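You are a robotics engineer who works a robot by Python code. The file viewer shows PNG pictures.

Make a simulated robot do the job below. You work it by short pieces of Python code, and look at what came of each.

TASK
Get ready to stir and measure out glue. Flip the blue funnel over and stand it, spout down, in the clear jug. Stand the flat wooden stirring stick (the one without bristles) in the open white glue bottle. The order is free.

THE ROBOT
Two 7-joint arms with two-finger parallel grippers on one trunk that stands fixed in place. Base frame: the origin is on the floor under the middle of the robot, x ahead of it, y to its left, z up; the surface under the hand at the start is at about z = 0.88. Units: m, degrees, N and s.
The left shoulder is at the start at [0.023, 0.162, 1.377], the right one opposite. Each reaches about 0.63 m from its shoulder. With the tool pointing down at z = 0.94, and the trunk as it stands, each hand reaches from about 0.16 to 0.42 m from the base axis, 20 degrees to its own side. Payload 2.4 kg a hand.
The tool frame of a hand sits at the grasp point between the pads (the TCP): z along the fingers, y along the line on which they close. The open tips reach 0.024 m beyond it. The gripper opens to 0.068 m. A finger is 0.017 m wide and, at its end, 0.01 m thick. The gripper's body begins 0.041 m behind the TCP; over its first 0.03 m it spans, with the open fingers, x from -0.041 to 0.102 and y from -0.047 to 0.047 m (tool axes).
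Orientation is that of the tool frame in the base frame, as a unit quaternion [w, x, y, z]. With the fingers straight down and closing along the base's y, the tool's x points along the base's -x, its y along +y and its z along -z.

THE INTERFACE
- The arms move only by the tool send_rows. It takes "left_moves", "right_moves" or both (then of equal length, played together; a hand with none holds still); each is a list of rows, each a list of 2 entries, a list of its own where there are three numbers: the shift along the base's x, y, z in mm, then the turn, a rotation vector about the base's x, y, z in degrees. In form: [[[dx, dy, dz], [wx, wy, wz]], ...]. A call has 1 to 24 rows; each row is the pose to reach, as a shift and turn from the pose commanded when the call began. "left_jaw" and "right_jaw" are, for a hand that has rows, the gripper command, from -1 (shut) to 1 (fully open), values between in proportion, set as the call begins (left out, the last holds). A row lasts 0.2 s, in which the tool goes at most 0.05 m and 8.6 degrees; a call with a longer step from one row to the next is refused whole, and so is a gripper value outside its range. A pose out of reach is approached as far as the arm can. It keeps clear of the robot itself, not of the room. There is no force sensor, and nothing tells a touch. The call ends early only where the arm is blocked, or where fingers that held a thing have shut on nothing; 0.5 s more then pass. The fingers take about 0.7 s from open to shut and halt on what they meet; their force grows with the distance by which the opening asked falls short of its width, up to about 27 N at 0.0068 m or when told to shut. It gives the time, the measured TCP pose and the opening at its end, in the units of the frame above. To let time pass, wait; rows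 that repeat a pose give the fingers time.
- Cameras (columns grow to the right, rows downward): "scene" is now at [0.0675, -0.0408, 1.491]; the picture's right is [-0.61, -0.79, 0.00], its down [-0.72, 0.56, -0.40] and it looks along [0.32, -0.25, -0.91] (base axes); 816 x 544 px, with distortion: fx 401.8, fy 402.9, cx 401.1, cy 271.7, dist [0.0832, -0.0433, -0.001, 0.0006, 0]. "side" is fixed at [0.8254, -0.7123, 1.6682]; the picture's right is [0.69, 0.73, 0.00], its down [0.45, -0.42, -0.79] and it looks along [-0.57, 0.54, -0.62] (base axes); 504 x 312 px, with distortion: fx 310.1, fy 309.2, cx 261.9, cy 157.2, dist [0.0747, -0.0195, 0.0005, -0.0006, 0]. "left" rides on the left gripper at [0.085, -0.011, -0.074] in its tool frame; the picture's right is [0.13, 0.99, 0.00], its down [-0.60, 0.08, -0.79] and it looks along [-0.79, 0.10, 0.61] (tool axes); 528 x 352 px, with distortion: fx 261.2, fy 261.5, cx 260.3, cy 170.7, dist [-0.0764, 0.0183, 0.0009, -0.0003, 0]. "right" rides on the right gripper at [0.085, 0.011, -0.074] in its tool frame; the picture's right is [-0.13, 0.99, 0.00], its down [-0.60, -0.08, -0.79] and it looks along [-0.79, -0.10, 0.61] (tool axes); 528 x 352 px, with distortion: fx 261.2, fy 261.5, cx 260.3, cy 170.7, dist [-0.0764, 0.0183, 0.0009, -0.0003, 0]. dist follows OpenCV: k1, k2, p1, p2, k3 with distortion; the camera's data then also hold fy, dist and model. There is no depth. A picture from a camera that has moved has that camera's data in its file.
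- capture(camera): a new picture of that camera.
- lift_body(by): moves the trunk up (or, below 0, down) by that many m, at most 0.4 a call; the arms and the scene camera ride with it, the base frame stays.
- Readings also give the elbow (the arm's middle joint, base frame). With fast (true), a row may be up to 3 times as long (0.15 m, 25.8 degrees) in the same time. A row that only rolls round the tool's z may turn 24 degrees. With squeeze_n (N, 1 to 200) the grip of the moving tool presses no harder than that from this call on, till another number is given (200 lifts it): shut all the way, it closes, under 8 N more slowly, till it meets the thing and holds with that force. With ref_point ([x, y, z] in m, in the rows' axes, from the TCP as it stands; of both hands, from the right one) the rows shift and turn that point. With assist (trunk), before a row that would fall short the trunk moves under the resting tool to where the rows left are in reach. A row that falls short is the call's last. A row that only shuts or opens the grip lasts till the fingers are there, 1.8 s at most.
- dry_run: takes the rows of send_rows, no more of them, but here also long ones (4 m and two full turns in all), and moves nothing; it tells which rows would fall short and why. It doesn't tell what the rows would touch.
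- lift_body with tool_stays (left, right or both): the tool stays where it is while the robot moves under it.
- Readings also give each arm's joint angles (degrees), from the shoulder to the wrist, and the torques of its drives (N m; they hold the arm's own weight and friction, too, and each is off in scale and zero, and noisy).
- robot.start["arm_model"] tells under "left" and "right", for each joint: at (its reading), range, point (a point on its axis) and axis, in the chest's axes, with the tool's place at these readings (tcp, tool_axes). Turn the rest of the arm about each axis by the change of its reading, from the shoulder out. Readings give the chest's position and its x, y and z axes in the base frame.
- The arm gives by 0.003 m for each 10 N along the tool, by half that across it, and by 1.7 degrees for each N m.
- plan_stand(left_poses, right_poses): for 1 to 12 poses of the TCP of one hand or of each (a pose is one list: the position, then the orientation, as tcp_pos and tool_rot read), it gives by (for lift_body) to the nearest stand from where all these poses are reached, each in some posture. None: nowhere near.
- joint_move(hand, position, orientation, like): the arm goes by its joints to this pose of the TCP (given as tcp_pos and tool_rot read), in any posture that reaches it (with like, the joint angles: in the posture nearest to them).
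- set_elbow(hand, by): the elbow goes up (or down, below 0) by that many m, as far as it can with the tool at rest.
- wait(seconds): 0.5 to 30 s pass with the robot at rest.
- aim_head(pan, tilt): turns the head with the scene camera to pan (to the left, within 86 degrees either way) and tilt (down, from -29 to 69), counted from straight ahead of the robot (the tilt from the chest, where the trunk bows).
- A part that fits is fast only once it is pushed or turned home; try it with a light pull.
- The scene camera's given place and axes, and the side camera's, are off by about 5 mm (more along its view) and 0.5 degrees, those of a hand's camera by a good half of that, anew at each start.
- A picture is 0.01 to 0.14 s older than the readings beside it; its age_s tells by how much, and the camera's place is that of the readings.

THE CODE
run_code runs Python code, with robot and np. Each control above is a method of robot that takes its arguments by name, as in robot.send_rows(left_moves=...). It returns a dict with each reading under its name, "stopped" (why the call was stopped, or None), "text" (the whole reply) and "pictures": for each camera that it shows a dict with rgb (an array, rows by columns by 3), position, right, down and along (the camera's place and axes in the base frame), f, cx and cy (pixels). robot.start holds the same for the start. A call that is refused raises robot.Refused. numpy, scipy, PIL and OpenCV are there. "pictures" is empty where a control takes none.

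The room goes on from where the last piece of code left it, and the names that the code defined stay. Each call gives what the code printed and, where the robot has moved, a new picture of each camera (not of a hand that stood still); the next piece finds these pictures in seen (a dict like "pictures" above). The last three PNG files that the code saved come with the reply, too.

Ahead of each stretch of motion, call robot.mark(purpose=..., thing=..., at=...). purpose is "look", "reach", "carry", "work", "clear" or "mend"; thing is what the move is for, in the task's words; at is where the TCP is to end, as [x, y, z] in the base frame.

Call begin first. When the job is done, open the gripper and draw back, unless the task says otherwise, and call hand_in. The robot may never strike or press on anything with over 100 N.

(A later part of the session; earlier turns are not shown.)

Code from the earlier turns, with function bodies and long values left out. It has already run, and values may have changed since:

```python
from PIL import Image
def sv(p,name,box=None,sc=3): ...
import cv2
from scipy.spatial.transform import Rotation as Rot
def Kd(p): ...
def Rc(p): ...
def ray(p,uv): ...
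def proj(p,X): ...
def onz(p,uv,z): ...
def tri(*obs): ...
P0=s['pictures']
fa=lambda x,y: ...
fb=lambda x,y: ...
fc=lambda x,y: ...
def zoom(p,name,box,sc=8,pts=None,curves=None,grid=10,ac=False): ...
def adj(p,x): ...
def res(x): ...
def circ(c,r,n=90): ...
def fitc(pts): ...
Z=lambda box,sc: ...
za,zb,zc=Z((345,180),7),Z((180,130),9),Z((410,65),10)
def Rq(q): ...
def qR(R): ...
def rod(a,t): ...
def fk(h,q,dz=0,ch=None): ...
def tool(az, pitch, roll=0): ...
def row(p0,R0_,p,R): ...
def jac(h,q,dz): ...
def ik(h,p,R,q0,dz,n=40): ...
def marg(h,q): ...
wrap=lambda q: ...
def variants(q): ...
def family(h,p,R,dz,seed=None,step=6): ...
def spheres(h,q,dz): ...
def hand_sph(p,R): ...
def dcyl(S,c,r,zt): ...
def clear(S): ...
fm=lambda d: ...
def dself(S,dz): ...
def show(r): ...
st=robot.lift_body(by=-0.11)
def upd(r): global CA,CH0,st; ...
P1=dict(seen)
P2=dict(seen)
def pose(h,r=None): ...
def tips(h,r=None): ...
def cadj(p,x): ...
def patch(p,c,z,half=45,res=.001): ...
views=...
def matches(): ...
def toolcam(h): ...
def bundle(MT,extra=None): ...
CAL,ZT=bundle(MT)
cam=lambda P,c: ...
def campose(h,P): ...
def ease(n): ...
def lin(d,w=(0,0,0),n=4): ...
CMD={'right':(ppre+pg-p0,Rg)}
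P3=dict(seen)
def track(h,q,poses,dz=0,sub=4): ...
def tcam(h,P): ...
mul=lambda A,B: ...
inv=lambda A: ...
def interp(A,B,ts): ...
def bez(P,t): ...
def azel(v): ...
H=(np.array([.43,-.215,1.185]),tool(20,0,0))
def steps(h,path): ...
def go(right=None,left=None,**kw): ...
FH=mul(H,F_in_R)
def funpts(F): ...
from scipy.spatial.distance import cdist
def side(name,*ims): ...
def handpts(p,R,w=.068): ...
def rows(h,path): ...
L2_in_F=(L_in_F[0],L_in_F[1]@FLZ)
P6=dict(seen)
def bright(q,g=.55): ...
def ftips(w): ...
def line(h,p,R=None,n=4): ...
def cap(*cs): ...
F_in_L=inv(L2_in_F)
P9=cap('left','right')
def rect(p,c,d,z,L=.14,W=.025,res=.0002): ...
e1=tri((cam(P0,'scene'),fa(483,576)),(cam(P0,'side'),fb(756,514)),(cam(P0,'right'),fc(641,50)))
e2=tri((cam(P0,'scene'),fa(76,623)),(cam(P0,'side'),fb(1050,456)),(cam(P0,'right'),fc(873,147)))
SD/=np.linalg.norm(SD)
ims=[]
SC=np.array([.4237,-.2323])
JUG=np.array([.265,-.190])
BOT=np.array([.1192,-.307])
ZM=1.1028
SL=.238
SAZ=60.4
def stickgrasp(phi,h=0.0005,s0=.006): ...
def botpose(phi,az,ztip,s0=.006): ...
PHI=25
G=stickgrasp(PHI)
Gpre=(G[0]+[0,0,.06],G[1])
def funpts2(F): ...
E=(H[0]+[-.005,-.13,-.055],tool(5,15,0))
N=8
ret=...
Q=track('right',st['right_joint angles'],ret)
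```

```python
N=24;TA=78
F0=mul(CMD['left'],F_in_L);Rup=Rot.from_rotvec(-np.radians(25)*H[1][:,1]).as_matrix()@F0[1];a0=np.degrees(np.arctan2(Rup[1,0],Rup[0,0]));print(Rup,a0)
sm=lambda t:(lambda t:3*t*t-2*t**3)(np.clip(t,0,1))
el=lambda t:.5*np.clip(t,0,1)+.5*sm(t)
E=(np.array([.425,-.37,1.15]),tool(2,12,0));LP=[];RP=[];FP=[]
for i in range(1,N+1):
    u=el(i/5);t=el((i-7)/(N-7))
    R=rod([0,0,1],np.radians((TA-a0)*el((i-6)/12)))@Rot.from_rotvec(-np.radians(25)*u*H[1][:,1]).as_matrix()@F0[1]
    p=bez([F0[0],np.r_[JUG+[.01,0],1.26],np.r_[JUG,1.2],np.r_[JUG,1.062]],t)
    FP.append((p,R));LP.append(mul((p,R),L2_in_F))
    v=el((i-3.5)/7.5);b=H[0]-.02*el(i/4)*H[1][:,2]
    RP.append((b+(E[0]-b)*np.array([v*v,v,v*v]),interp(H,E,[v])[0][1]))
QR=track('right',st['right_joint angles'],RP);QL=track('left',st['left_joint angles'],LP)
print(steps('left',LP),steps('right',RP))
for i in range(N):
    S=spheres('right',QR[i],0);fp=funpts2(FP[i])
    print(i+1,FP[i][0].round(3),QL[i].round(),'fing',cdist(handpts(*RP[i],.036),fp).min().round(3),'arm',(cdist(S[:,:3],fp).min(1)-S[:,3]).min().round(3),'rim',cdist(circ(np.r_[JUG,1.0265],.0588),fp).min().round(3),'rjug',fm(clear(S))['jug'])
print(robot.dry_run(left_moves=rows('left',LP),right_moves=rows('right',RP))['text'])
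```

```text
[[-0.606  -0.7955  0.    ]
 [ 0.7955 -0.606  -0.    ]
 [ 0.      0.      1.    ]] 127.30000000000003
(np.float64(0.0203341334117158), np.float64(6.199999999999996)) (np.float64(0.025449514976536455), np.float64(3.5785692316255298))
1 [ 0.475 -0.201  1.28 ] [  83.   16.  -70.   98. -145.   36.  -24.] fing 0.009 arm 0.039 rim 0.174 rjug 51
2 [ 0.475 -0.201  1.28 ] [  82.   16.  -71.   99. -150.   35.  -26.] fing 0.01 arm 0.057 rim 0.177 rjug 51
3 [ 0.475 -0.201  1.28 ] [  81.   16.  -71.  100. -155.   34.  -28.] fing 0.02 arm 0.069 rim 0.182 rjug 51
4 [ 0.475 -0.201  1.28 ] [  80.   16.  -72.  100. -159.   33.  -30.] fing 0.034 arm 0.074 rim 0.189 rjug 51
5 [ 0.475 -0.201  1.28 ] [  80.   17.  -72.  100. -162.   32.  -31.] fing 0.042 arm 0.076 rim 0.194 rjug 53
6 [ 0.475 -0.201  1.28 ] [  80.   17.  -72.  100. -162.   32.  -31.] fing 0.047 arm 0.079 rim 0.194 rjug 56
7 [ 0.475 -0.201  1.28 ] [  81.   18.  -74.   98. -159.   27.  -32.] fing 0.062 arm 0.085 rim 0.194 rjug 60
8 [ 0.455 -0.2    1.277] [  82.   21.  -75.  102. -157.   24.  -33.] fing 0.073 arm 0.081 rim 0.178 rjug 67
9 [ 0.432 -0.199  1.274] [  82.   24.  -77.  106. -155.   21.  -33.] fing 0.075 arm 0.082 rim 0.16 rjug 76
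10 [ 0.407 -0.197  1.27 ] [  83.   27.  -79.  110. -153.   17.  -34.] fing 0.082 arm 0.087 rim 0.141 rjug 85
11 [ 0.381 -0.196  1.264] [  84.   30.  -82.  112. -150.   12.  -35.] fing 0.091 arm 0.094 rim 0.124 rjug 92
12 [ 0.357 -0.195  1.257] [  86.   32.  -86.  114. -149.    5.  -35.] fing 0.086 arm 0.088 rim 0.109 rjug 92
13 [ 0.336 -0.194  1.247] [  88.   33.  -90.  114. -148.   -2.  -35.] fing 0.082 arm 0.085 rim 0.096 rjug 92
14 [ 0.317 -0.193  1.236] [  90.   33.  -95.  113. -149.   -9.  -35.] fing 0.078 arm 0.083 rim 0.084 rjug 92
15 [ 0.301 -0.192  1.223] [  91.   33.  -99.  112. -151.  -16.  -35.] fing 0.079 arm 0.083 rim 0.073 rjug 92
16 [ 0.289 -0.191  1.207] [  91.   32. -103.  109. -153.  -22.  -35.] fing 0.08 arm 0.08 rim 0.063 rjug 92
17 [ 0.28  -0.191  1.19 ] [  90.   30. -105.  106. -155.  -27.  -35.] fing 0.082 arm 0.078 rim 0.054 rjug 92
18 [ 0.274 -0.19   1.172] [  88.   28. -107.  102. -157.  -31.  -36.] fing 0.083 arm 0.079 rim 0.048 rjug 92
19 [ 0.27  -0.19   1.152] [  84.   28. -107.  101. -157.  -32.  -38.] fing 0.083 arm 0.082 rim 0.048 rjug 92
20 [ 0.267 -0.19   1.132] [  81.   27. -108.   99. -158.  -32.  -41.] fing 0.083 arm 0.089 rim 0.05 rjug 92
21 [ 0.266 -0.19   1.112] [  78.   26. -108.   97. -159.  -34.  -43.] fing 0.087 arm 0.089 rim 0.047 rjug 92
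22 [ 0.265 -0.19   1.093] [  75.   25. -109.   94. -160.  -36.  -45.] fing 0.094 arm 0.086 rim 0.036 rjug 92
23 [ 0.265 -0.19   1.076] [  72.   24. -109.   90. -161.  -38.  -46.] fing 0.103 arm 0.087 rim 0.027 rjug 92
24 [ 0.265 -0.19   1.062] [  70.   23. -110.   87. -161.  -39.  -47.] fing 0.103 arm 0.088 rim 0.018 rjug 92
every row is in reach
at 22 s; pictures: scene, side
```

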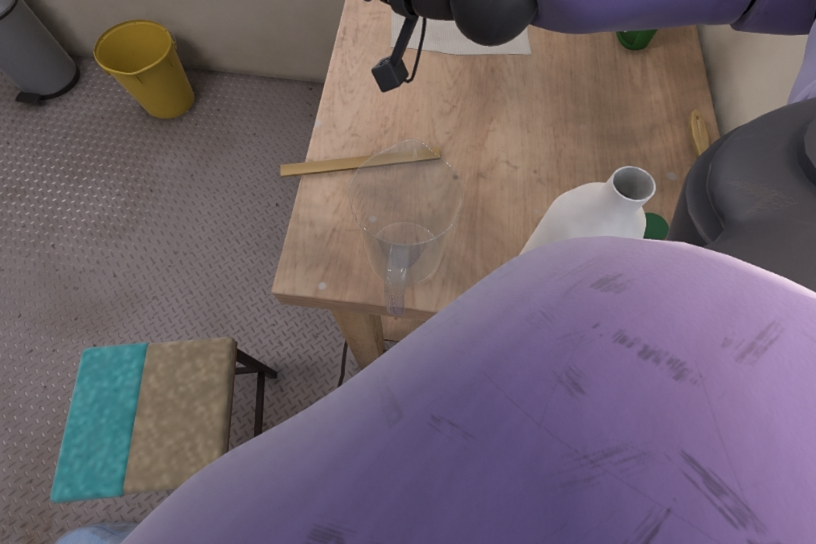

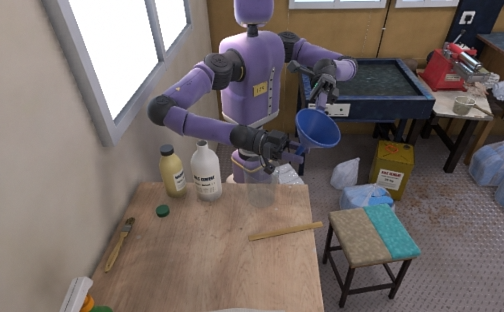

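```python
robot.mark(purpose='carry',thing='blue funnel',at=(LP[-1][0]-[0,0,.033]).tolist())
r=go(left=LP,right=RP)
```

```text
right tcp [ 0.4251 -0.368   1.1496] err [ 0.1  2.  -0.4] 0.1 w 0.0358 q [64.4, 91.1, -81.8, 105.7, -31.5, -14.8, 120.0] elbow [0.0508, -0.403, 1.2593] tq [4.46, 2.92, 3.98, 0.11, -0.12, -0.37, -0.03]
left tcp [ 0.279  -0.101   1.0622] err [-4.   4.4  1.2] 0.49 w 0.0013 q [76.1, 22.7, -118.4, 90.7, -148.0, -40.6, -57.5] elbow [0.2446, 0.2314, 1.1901] tq [8.93, 0.1, 4.69, 2.0, 0.31, -0.7, 0.04]
t 26.9 stopped None {}
at 27 s; pictures: scene, right, left, side
```

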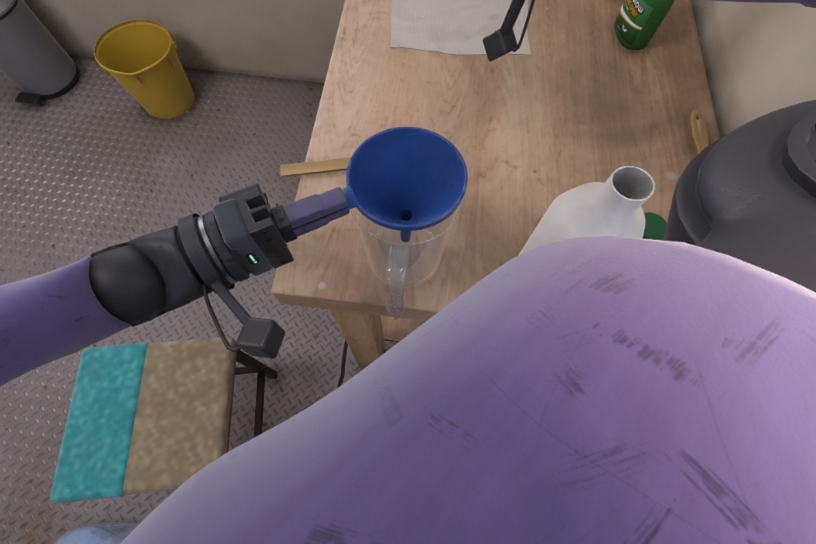

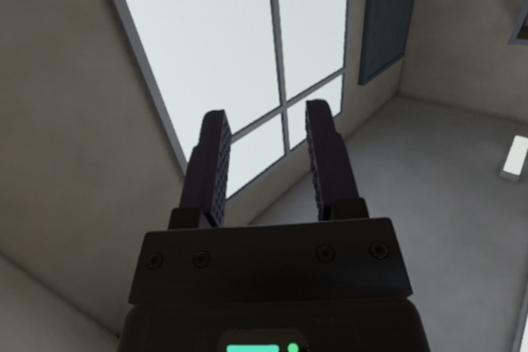

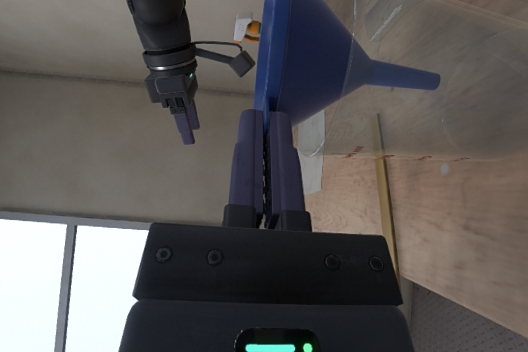

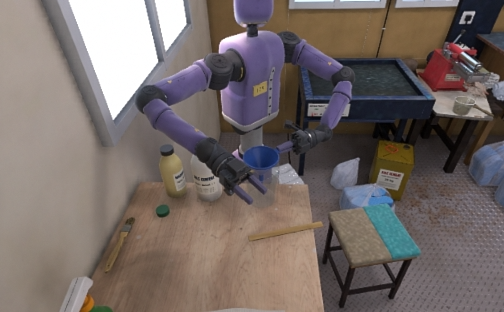

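```python
P10=cap('scene','left','side')
print(campose('left',P10)[0]-CMD['left'][0],st['chest position'])
Fm=mul(pose('left'),F_in_L);print(Fm)
jr=circ(np.r_[JUG,1.0265],.0588,80)
zoom(cam(P10,'scene'),'a.png',(325,115,485,295),6,curves=[jr],pts=funpts(Fm)[:60],ac=True)
zoom(bright(cam(P10,'left'),.8),'b.png',(235,0,500,190),5,curves=[jr],pts=funpts(Fm),ac=True)
zoom(cam(P10,'side'),'c.png',(230,135,300,215),11,curves=[jr[::2]],pts=funpts(Fm)[:60:2],ac=True)
```

```text
[-0.0026  0.0027  0.0024] [0.0135, -0.0027, 1.2668]
(array([ 0.261 , -0.1856,  1.0632]), array([[ 0.2081, -0.9781,  0.0083],
       [ 0.9781,  0.2081, -0.0023],
       [ 0.0005,  0.0086,  1.    ]]))
at 27 s; pictures: a.png, b.png, c.png
```

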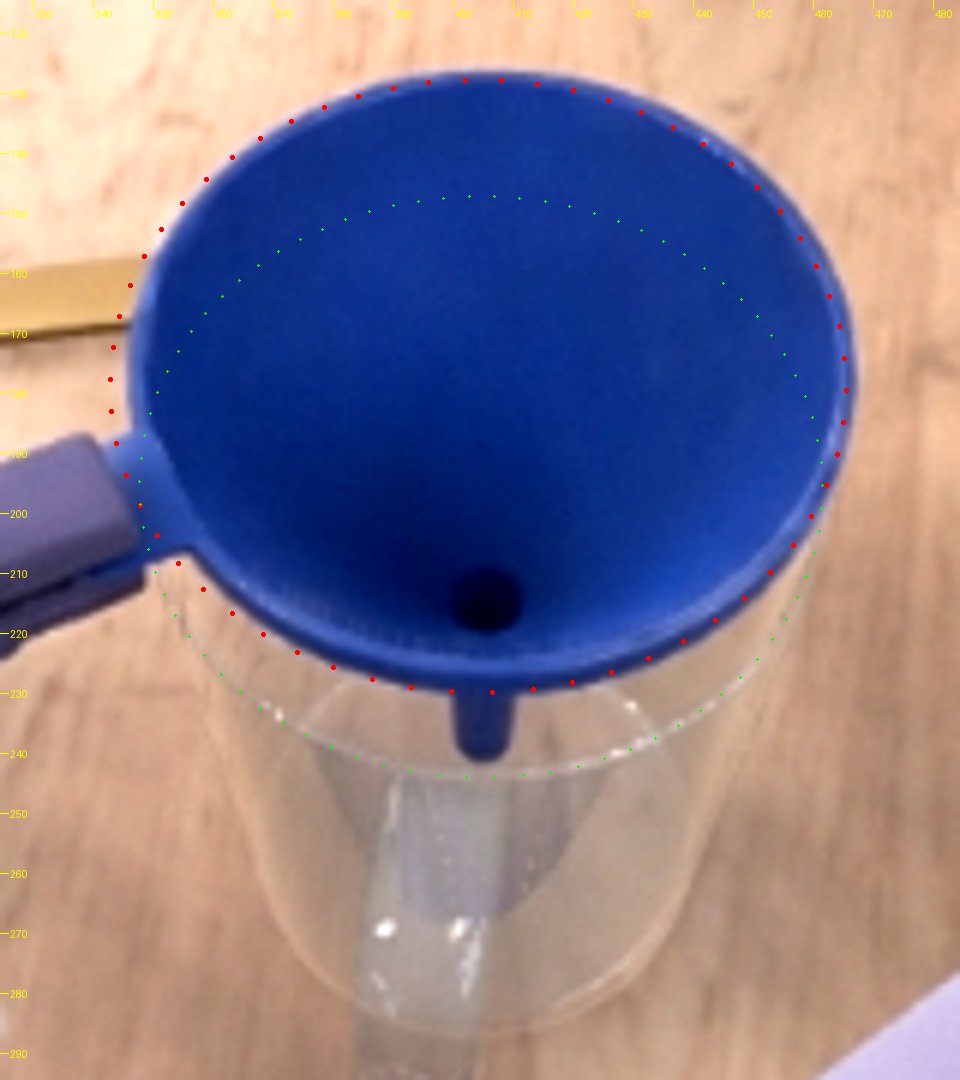

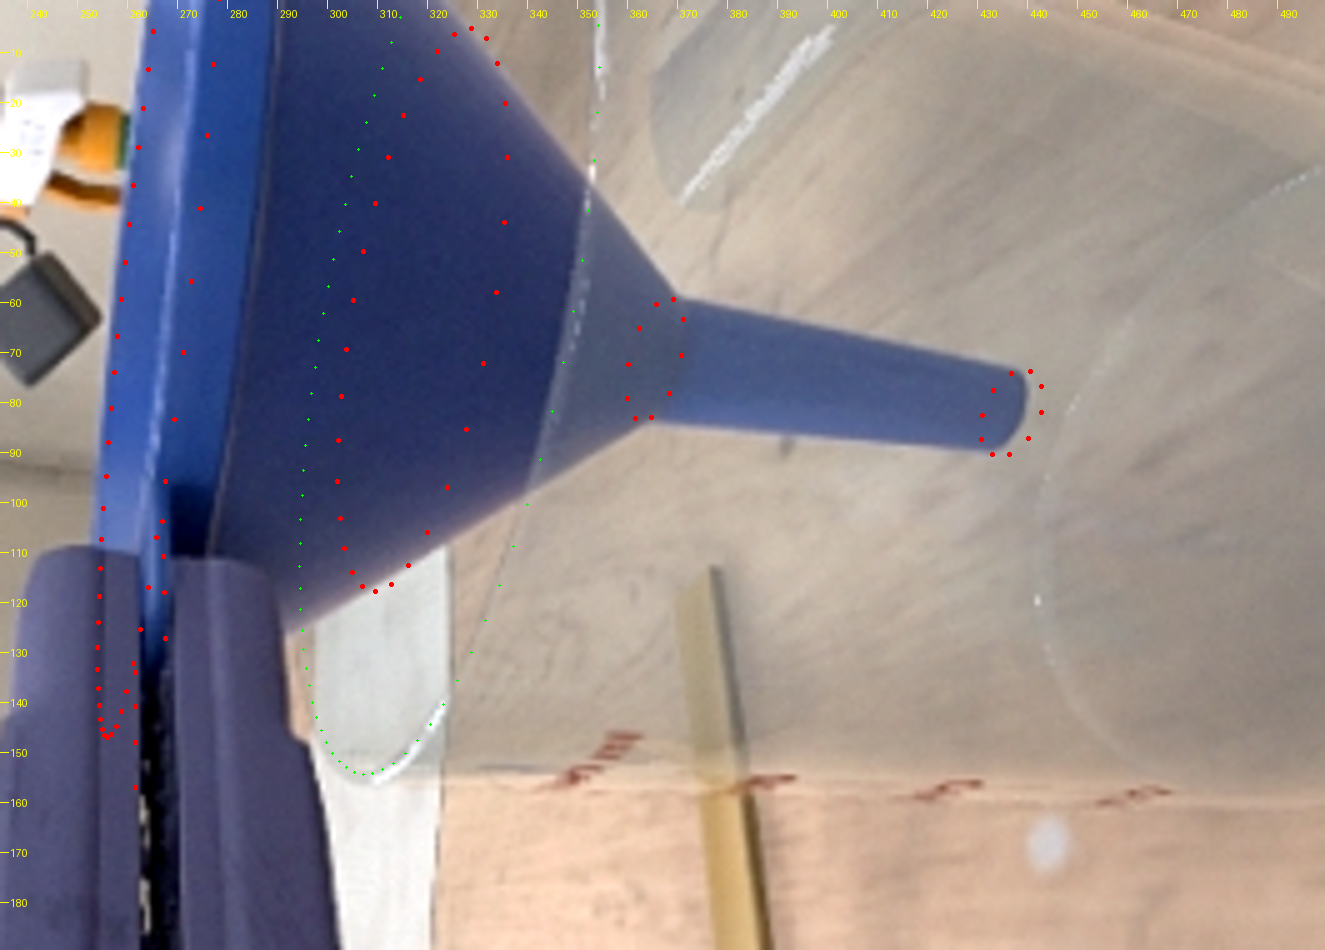

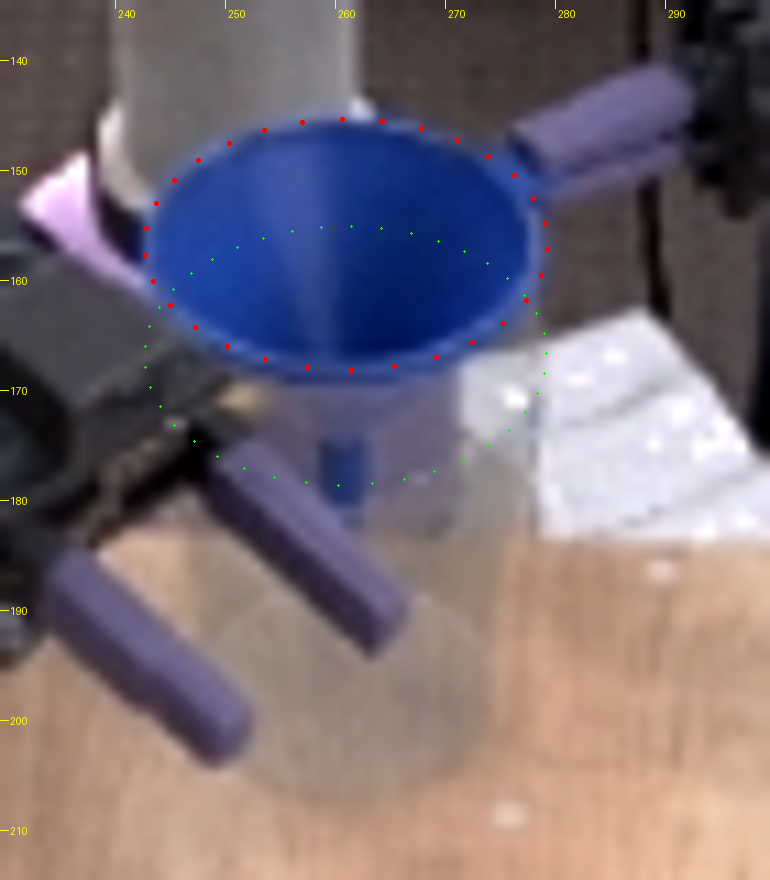

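```python
zz=Z((325,115),6);c=cam(P10,'scene')
for z in(1.063,1.0645,1.066):
    print(z,fitc([onz(c,zz(*u),z) for u in[(128,375),(152,257),(215,172),(330,97),(480,68),(620,88),(740,152),(825,255),(858,380),(490,675),(330,648),(680,630)]]))
print(fitc([onz(c,zz(*u),1.0265) for u in[(175,615),(279,714),(400,770),(500,779),(617,753),(655,739),(745,668),(800,595)]]))
z4=Z((335,0),4)
print(fitc([onz(cam(P1,'scene'),z4(*u),1.0265) for u in[(50,780),(62,850),(116,916),(190,962),(280,978),(380,960),(450,917),(497,850),(507,780),(483,700),(90,675),(60,725)]]))
```

```text
1.063 (array([ 0.2619, -0.1889,  0.0574]), np.float64(0.0006027355394426434))
1.0645 (array([ 0.2611, -0.1881,  0.0571]), np.float64(0.0005998715192752149))
1.066 (array([ 0.2602, -0.1874,  0.0569]), np.float64(0.00059700749899394))
(array([ 0.2649, -0.19  ,  0.0586]), np.float64(0.0007651944403945857))
(array([ 0.2651, -0.1902,  0.0592]), np.float64(0.0007497906321489861))
at 27 s; pictures: none, as the robot has not moved
```

```python
A=CMD['left'];d=np.array([.0034,-.0022,1.033-1.0643])
path=[(A[0]+d*np.array([min(1,2*t),min(1,2*t),t]),A[1]) for t in(.25,.52,.75,.91,1)]
robot.mark(purpose='carry',thing='blue funnel',at=(pose('left')[0]+d).tolist())
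r=go(left=path)
P11=cap('scene','left','side');Fm=mul(campose('left',P11),F_in_L);print(Fm[0])
zoom(cam(P11,'scene'),'a.png',(325,115,485,295),6,ac=True)
zoom(bright(cam(P11,'left'),.8),'b.png',(235,0,500,190),5,curves=[jr],ac=True)
```

```text
left tcp [ 0.2841 -0.1055  1.0315] err [-2.3  2.1  1.8] 0.77 w 0.0018 q [71.0, 18.5, -119.2, 80.7, -149.3, -46.1, -58.2] elbow [0.2455, 0.2172, 1.1703] tq [6.46, -0.54, 2.71, 0.5, -0.24, 0.52, -0.04]
t 28.1 stopped None {}
[ 0.2659 -0.1903  1.0341]
at 28 s; pictures: scene, left, side, a.png, b.png
```

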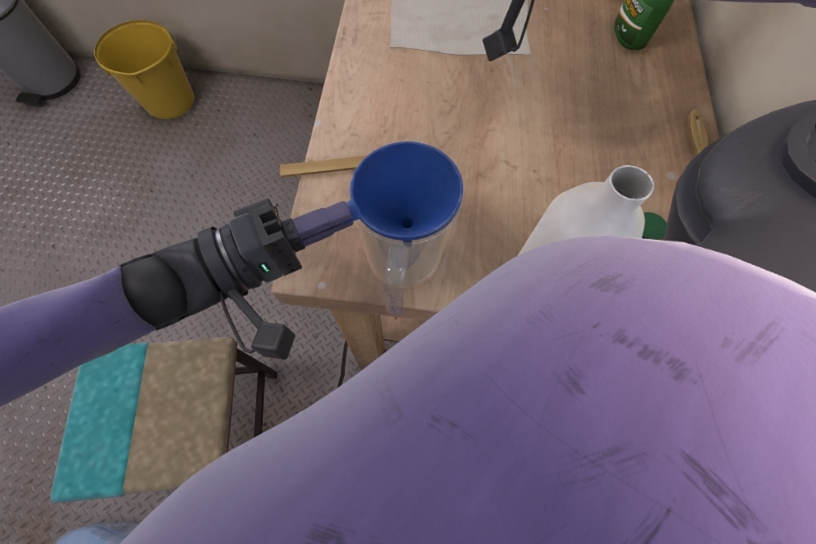

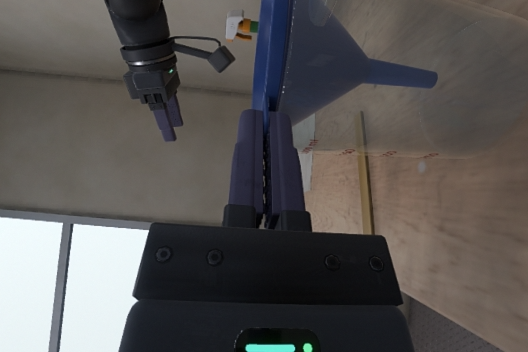

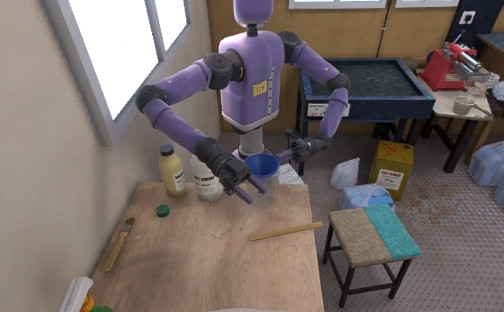

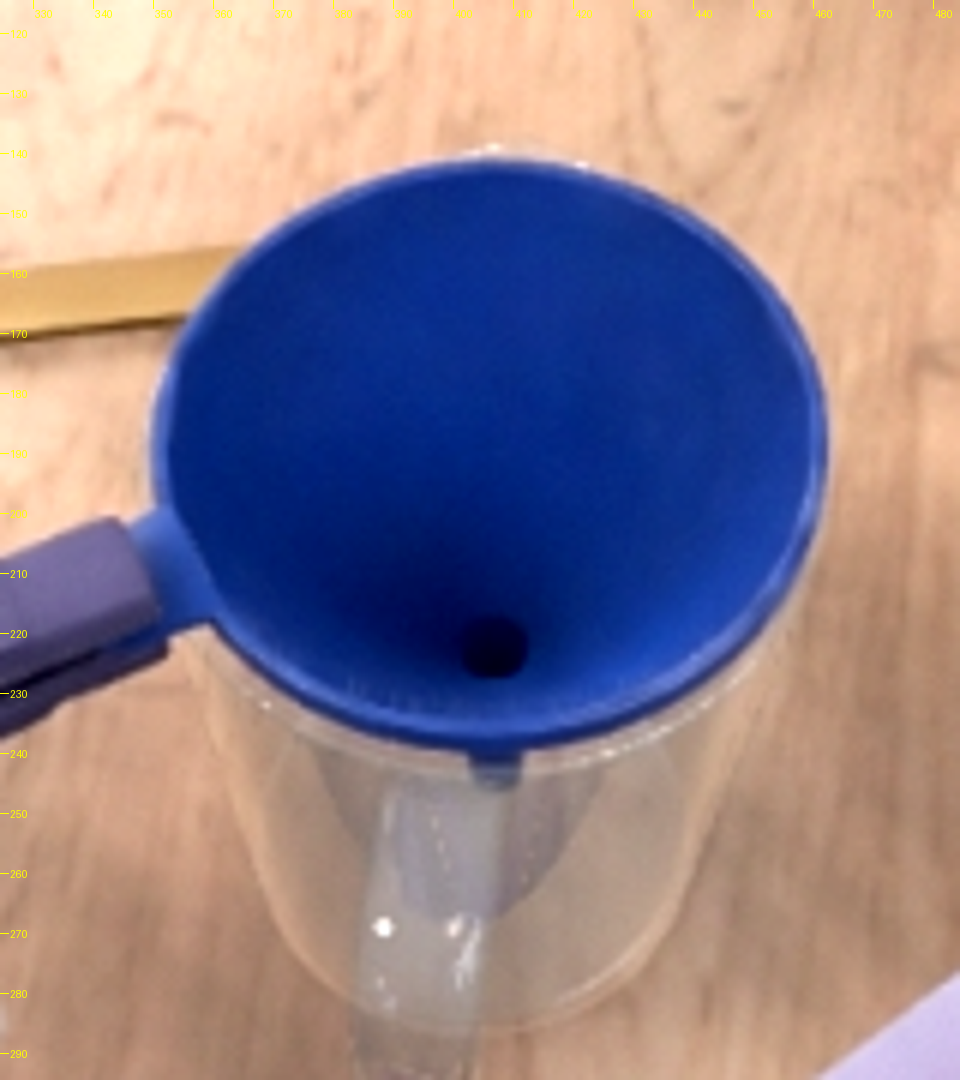

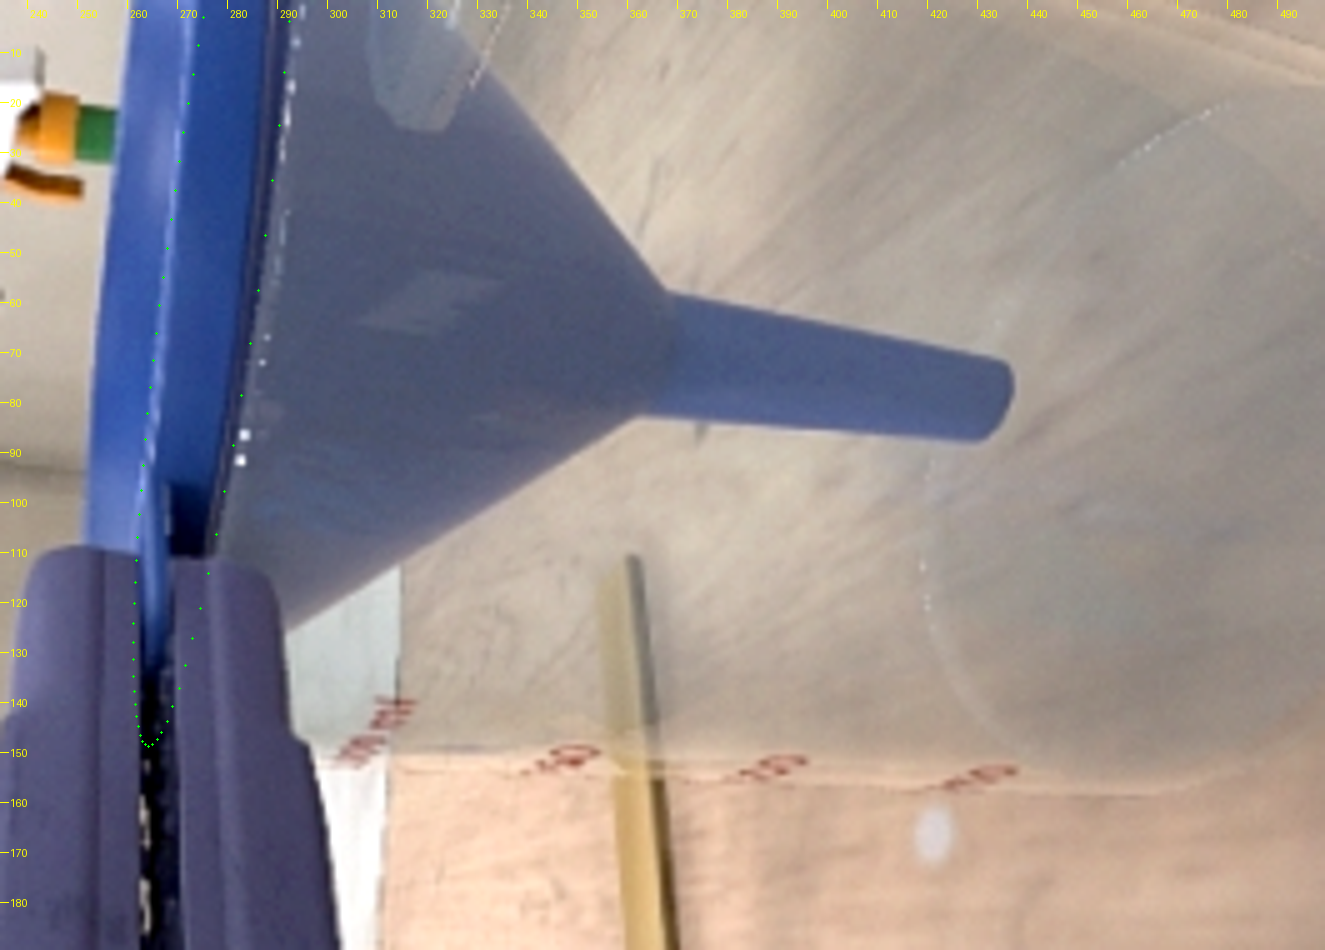

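```python
A=CMD['left'];pb=A[0]-.09*A[1][:,2]+[0,0,.002]
path=line('left',pb,n=6);print(robot.dry_run(left_moves=rows('left',path))['text'])
robot.mark(purpose='clear',thing='blue funnel',at=pb.tolist())
r=go(left=[A],left_jaw=-0.4)
if r['left_grip_width']>.012: r=go(left=path)
```

```text
every row is in reach
left tcp [ 0.2841 -0.1029  1.0304] err [-2.3  4.7  0.7] 0.13 w 0.0206 q [71.2, 18.7, -119.5, 81.0, -149.5, -45.6, -58.4] elbow [0.2432, 0.2162, 1.1669] tq [8.56, -0.12, 4.44, 1.62, 0.22, -0.62, 0.05]
t 28.9 stopped None {}
left tcp [ 0.302  -0.0161  1.0306] err [-3.1  3.5 -1.1] 0.15 w 0.0206 q [75.4, 31.2, -124.6, 81.3, -154.4, -58.1, -55.3] elbow [0.231, 0.2691, 1.1899] tq [7.98, -0.34, 4.26, 1.34, 0.39, -0.6, -0.02]
t 30.7 stopped None {}
at 31 s; pictures: scene, left, side
```

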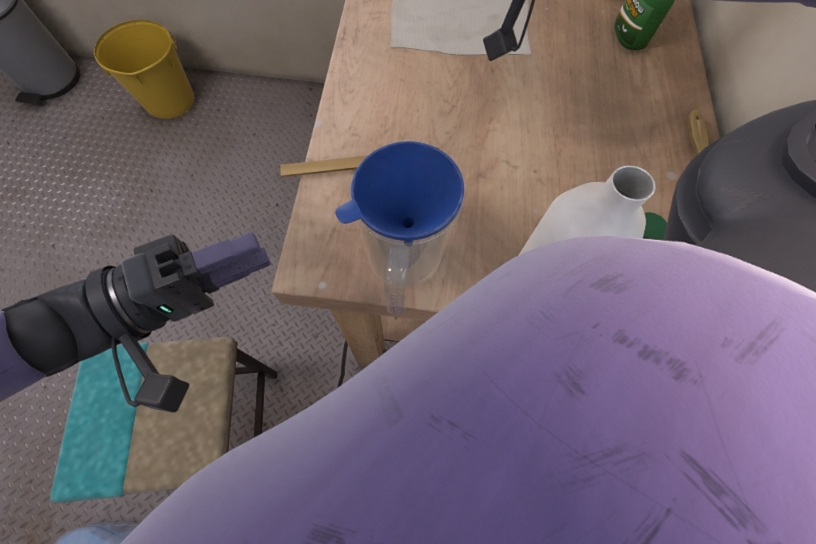

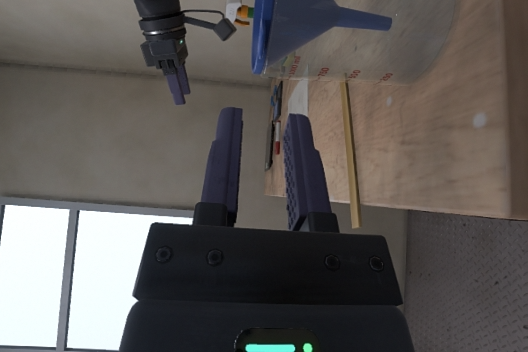

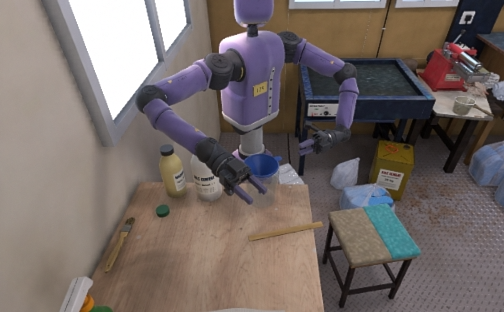

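```python
P12=dict(seen)
qs=np.array(st['right_joint angles']);qe,e=ik('right',*Gpre,[90,63,-128,70,135,-45,-80],0);print(qe,e)
m=1
for t in np.linspace(0,1,11):
    q=qs+t*(qe-qs);pp,RR,pts,_=fk('right',q,0);c=clear(spheres('right',q,0));m=min(m,*c.values(),pp[2]-.026-ZT)
print(m)
if m>.04:
    robot.mark(purpose='reach',thing='flat wooden stirring stick',at=G[0].tolist())
    r=robot.joint_move(hand='right',position=Gpre[0].tolist(),orientation=qR(Gpre[1]),like=qe.tolist());upd(r);show(r);CMD['right']=Gpre;print(Gpre[0])
```

```text
[  89.3464   64.157  -126.8077   68.5495  136.748   -45.0793  -81.5582] 0
0.05011972007497878
stopped None
time 34.0
left_tcp_pos [0.302, -0.0161, 1.0307]
left_tool_rot [-0.074, 0.075, 0.704, -0.703]
left_grip_width 0.0206
left_joint angles [75.2, 31.1, -124.6, 81.2, -154.4, -58.1, -55.4]
left_joint torques [7.88, -0.39, 4.35, 1.06, 0.36, -0.66, -0.03]
left_elbow [0.2317, 0.2673, 1.1891]
right_tcp_pos [0.3664, -0.3335, 0.9691]
right_tool_rot [0.187, -0.492, 0.843, 0.109]
right_grip_width 0.0358
right_joint angles [85.9, 67.0, -119.8, 71.4, 130.0, -45.9, -77.6]
right_joint torques [6.11, 0.17, 2.94, -0.82, 0.34, 0.13, -0.07]
right_elbow [0.14, -0.3729, 1.2421]
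trunk travel left (down, up) [-0.479, 0.37]
chest position [0.015, -0.0012, 1.267]
head pan, tilt [-37.9, 65.9]
[ 0.3667 -0.3327  0.9684]
at 34 s; pictures: scene, right, side
```

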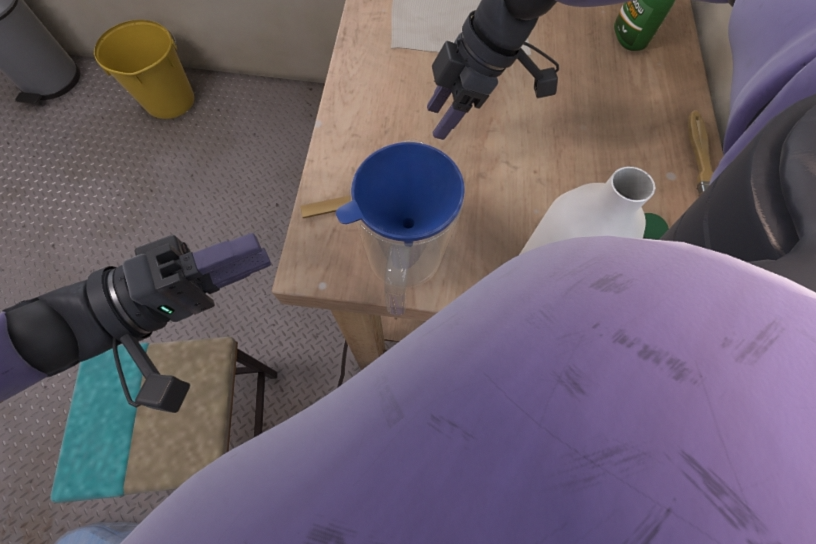

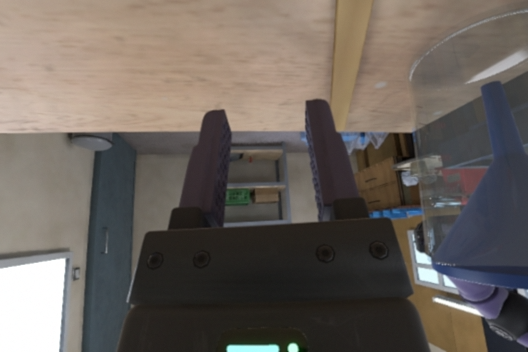

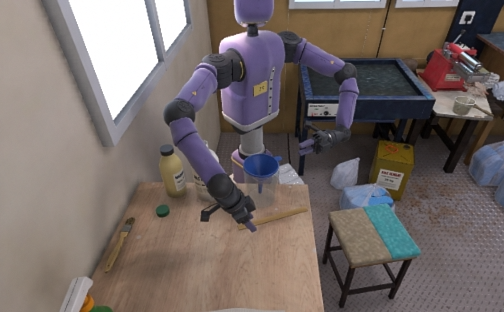

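```python
P13=cap('scene','left','side','right')
side('a.png',zoom(P12['side'],None,(90,130,340,312),3.4,grid=20),zoom(P13['side'],None,(90,130,340,312),3.4,grid=20))
SCo,SDo=SC.copy(),SD.copy()
ims=[]
for c in('scene','side','left','right'):
    im=rect(cam(P13,c),SC+[-.042,.042],SD,ZT+.004,L=.16,W=.035,res=.00025).copy()
    for y in(-.02,-.01,0,.01,.02): im[int(round((y+.035)/.00025)),::6]=(255,0,0)
    for x in(-.12,0,.12): im[::4,int(round((x+.16)/.00025))]=(255,0,0)
    ims.append(im)
Image.fromarray(np.concatenate(ims)).save('b.png')
side('c.png',zoom(P12['left'],None,(240,0,528,260),3,grid=20),zoom(P13['left'],None,(240,0,528,260),3,grid=20))
```

```text
at 34 s; pictures: a.png, b.png, c.png
```

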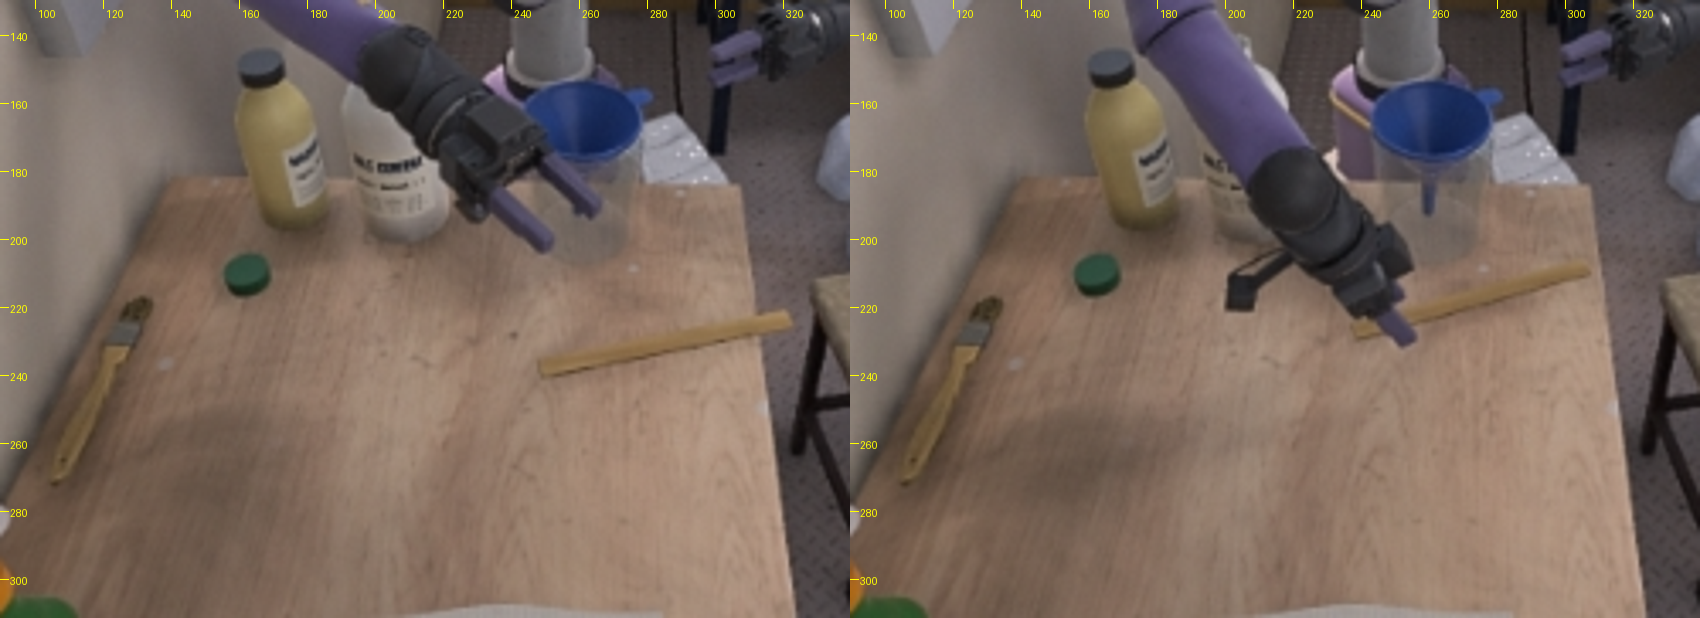

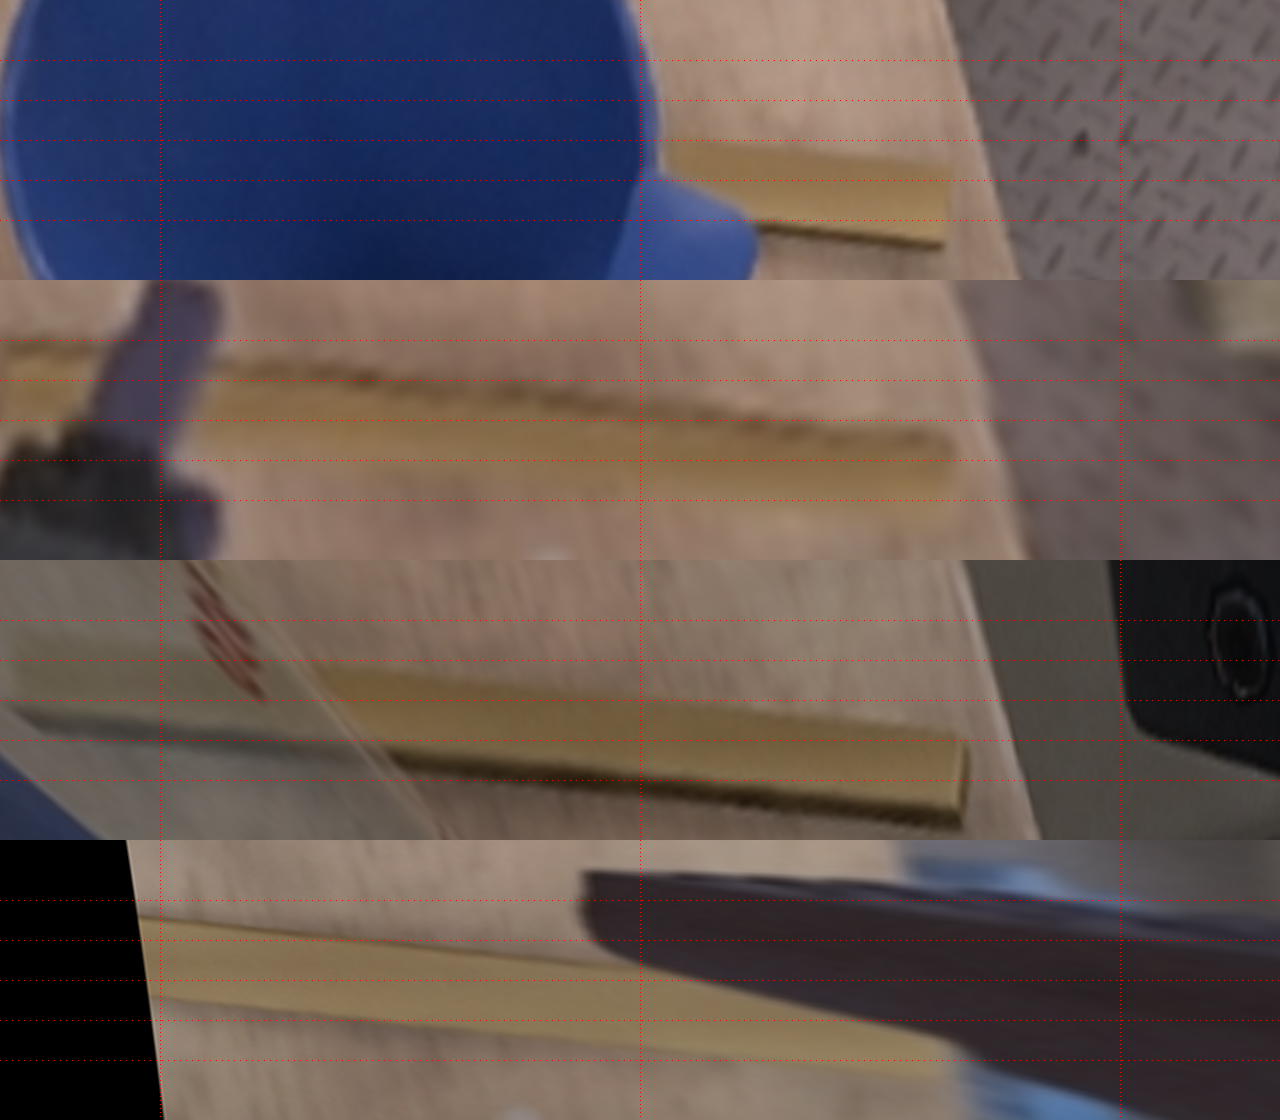

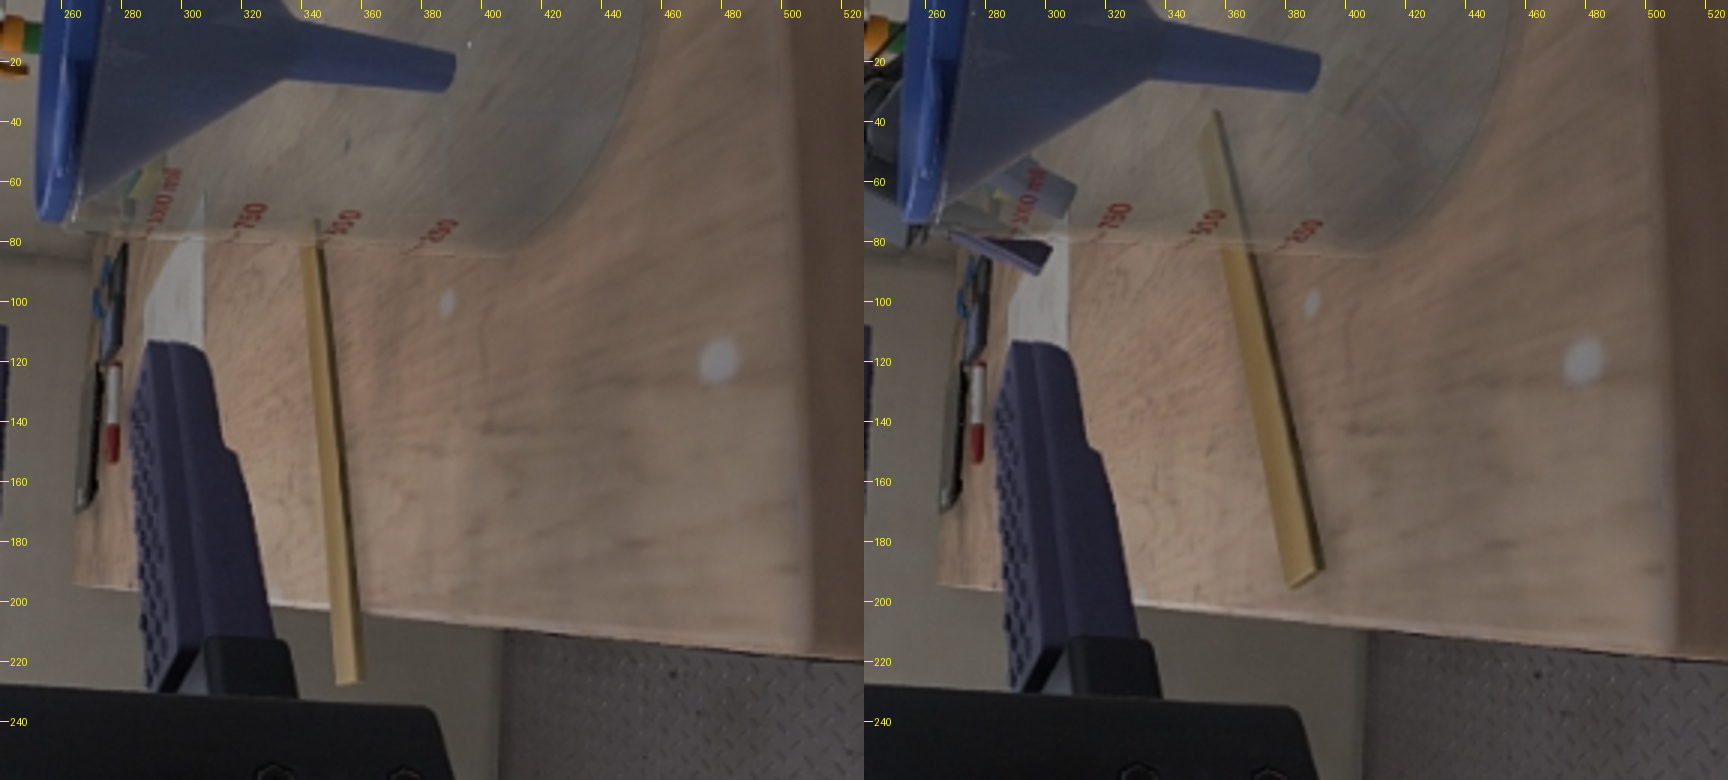

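```python
O=SCo+[-.042,.042];nn=np.array([-SDo[1],SDo[0]]);SAZ=66.25;SD=np.array([np.cos(np.radians(SAZ)),np.sin(np.radians(SAZ))])
SC=O+.0768*SDo+.0151*nn-SD*SL/2;print(SC,SC-SD*SL/2,np.linalg.norm(SC-SCo))
views+= [('left',P12['left']),('left',P11['left']),('left',P6['left']),('right',P13['right']),('right',P3['right']),('scene',P12['scene'])]
ZT0=ZT;CAL0=dict(CAL)
MT=matches();print([sum(i in o for _,o in MT) for i in range(len(views))]);CAL,ZT=bundle(MT)
G=stickgrasp(PHI);Gp=(G[0]+[0,0,.012],G[1])
Q=track('right',st['right_joint angles'],interp(CMD['right'],Gp,[.25,.5,.75,1])+[G])
for q in Q: print(q.round(),fm(clear(spheres('right',q,0))))
print(G[0],campose('right',P13)[0]-CMD['right'][0],pose('right')[0]-CMD['right'][0])
tp=ftips(.0358)@CMD['right'][1].T+CMD['right'][0]
side('a.png',zoom(cam(P13,'left'),None,(270,40,400,120),7,pts=np.r_[tp,[onz(cam(P0,'scene'),fa(310,749),ZT)]]),zoom(cam(P13,'scene'),None,(410,80,480,150),8,pts=tp))
```

```text
[ 0.3586 -0.225 ] [ 0.3106 -0.3339] 0.06554973803061148
[93, 78, 60, 32, 42, 15, 12, 16, 11, 10, 10, 11, 16, 64]
72.14021257034621 1065
[[-0.0051 -0.0023  0.0033 -0.0124  0.0048  0.0009]
 [ 0.001  -0.0001 -0.0002 -0.0061 -0.0022  0.0017]
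 [-0.0024  0.0003  0.0011  0.0015 -0.0016  0.0014]
 [-0.0012 -0.0023 -0.0015  0.0022 -0.0028 -0.    ]] [0.8815 0.07  ] [0.0004 0.0004]
[  83.   67. -119.   71.  132.  -45.  -82.] {'bot': 75, 'yb': 114, 'jug': 56, 'wall': 166, 'tab': 70}
[  80.   68. -119.   72.  132.  -43.  -85.] {'bot': 68, 'yb': 107, 'jug': 51, 'wall': 160, 'tab': 57}
[  78.   69. -119.   74.  133.  -41.  -88.] {'bot': 61, 'yb': 98, 'jug': 47, 'wall': 155, 'tab': 45}
[  75.   70. -119.   75.  134.  -39.  -91.] {'bot': 53, 'yb': 88, 'jug': 45, 'wall': 151, 'tab': 33}
[  72.   68. -118.   72.  137.  -38.  -94.] {'bot': 48, 'yb': 85, 'jug': 45, 'wall': 157, 'tab': 21}
[ 0.3121 -0.3306  0.9073] [ 0.0004 -0.0007  0.002 ] [-0.0003 -0.0008  0.0007]
at 34 s; pictures: a.png
```

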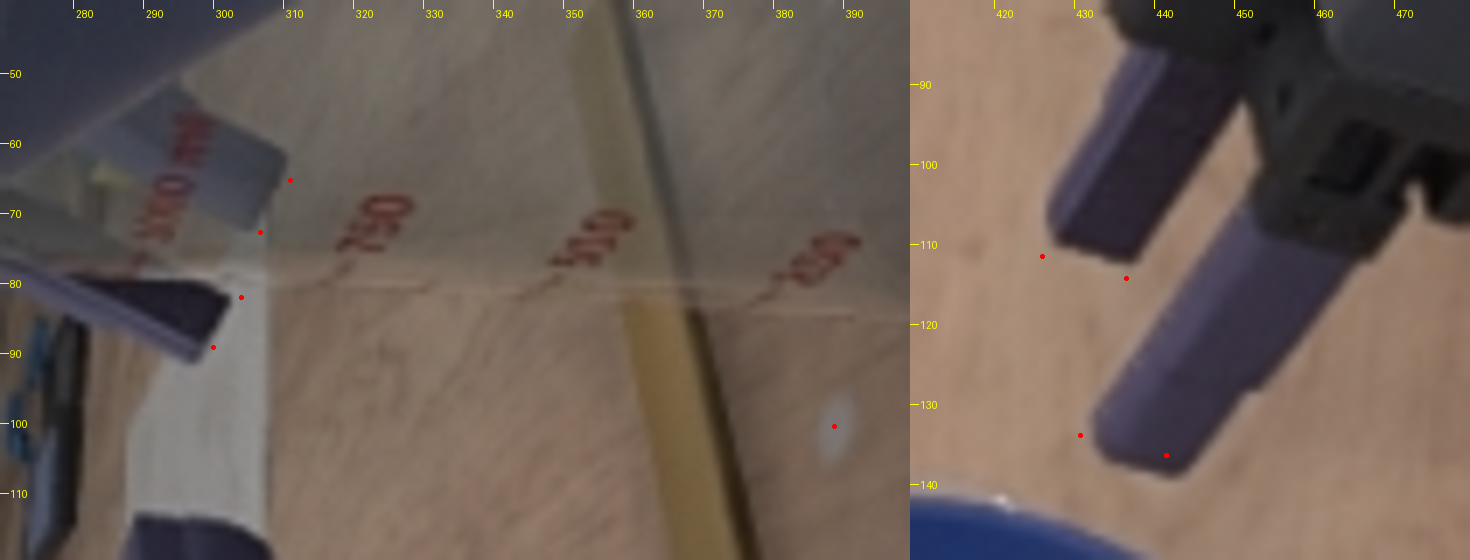

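```python
A=CMD['right'];Gp=(G[0]+[0,0,.009],G[1]);N=6
path=[(bez([A[0],Gp[0]+[0,0,.03],Gp[0]],t),P[1]) for t,P in zip(ease(N),interp(A,Gp,ease(N)))]
robot.mark(purpose='reach',thing='flat wooden stirring stick',at=G[0].tolist())
r=go(right=path)
P14=cap('scene','left','side','right');pc,Rn=campose('right',P14);print(pc-CMD['right'][0])
def stickpts(c,d,z):
    n=np.array([-d[1],d[0]]);return np.array([np.r_[c+a*d+b*n,z] for a in np.linspace(-SL/2,SL/2,35) for b in(-.0095,.0095)])
tp=ftips(.035)@Rn.T+pc
zoom(cam(P14,'right'),'a.png',(185,40,355,170),7,curves=[stickpts(SC,SD,ZT+.004)],pts=tp)
zoom(cam(P14,'left'),'b.png',(310,10,400,90),11,curves=[stickpts(SC,SD,ZT+.004)],pts=tp,ac=True)
```

```text
right tcp [ 0.3137 -0.3304  0.9161] err [ 1.6  0.2 -0.2] 0.18 w 0.0358 q [73.6, 70.7, -117.7, 76.1, 132.4, -38.1, -89.8] elbow [0.1226, -0.3786, 1.2242] tq [5.02, 1.55, 2.66, -0.39, 0.29, -0.01, -0.04]
t 35.7 stopped None {}
[ 0.0005 -0.0012 -0.0002]
at 36 s; pictures: scene, right, side, a.png, b.png
```

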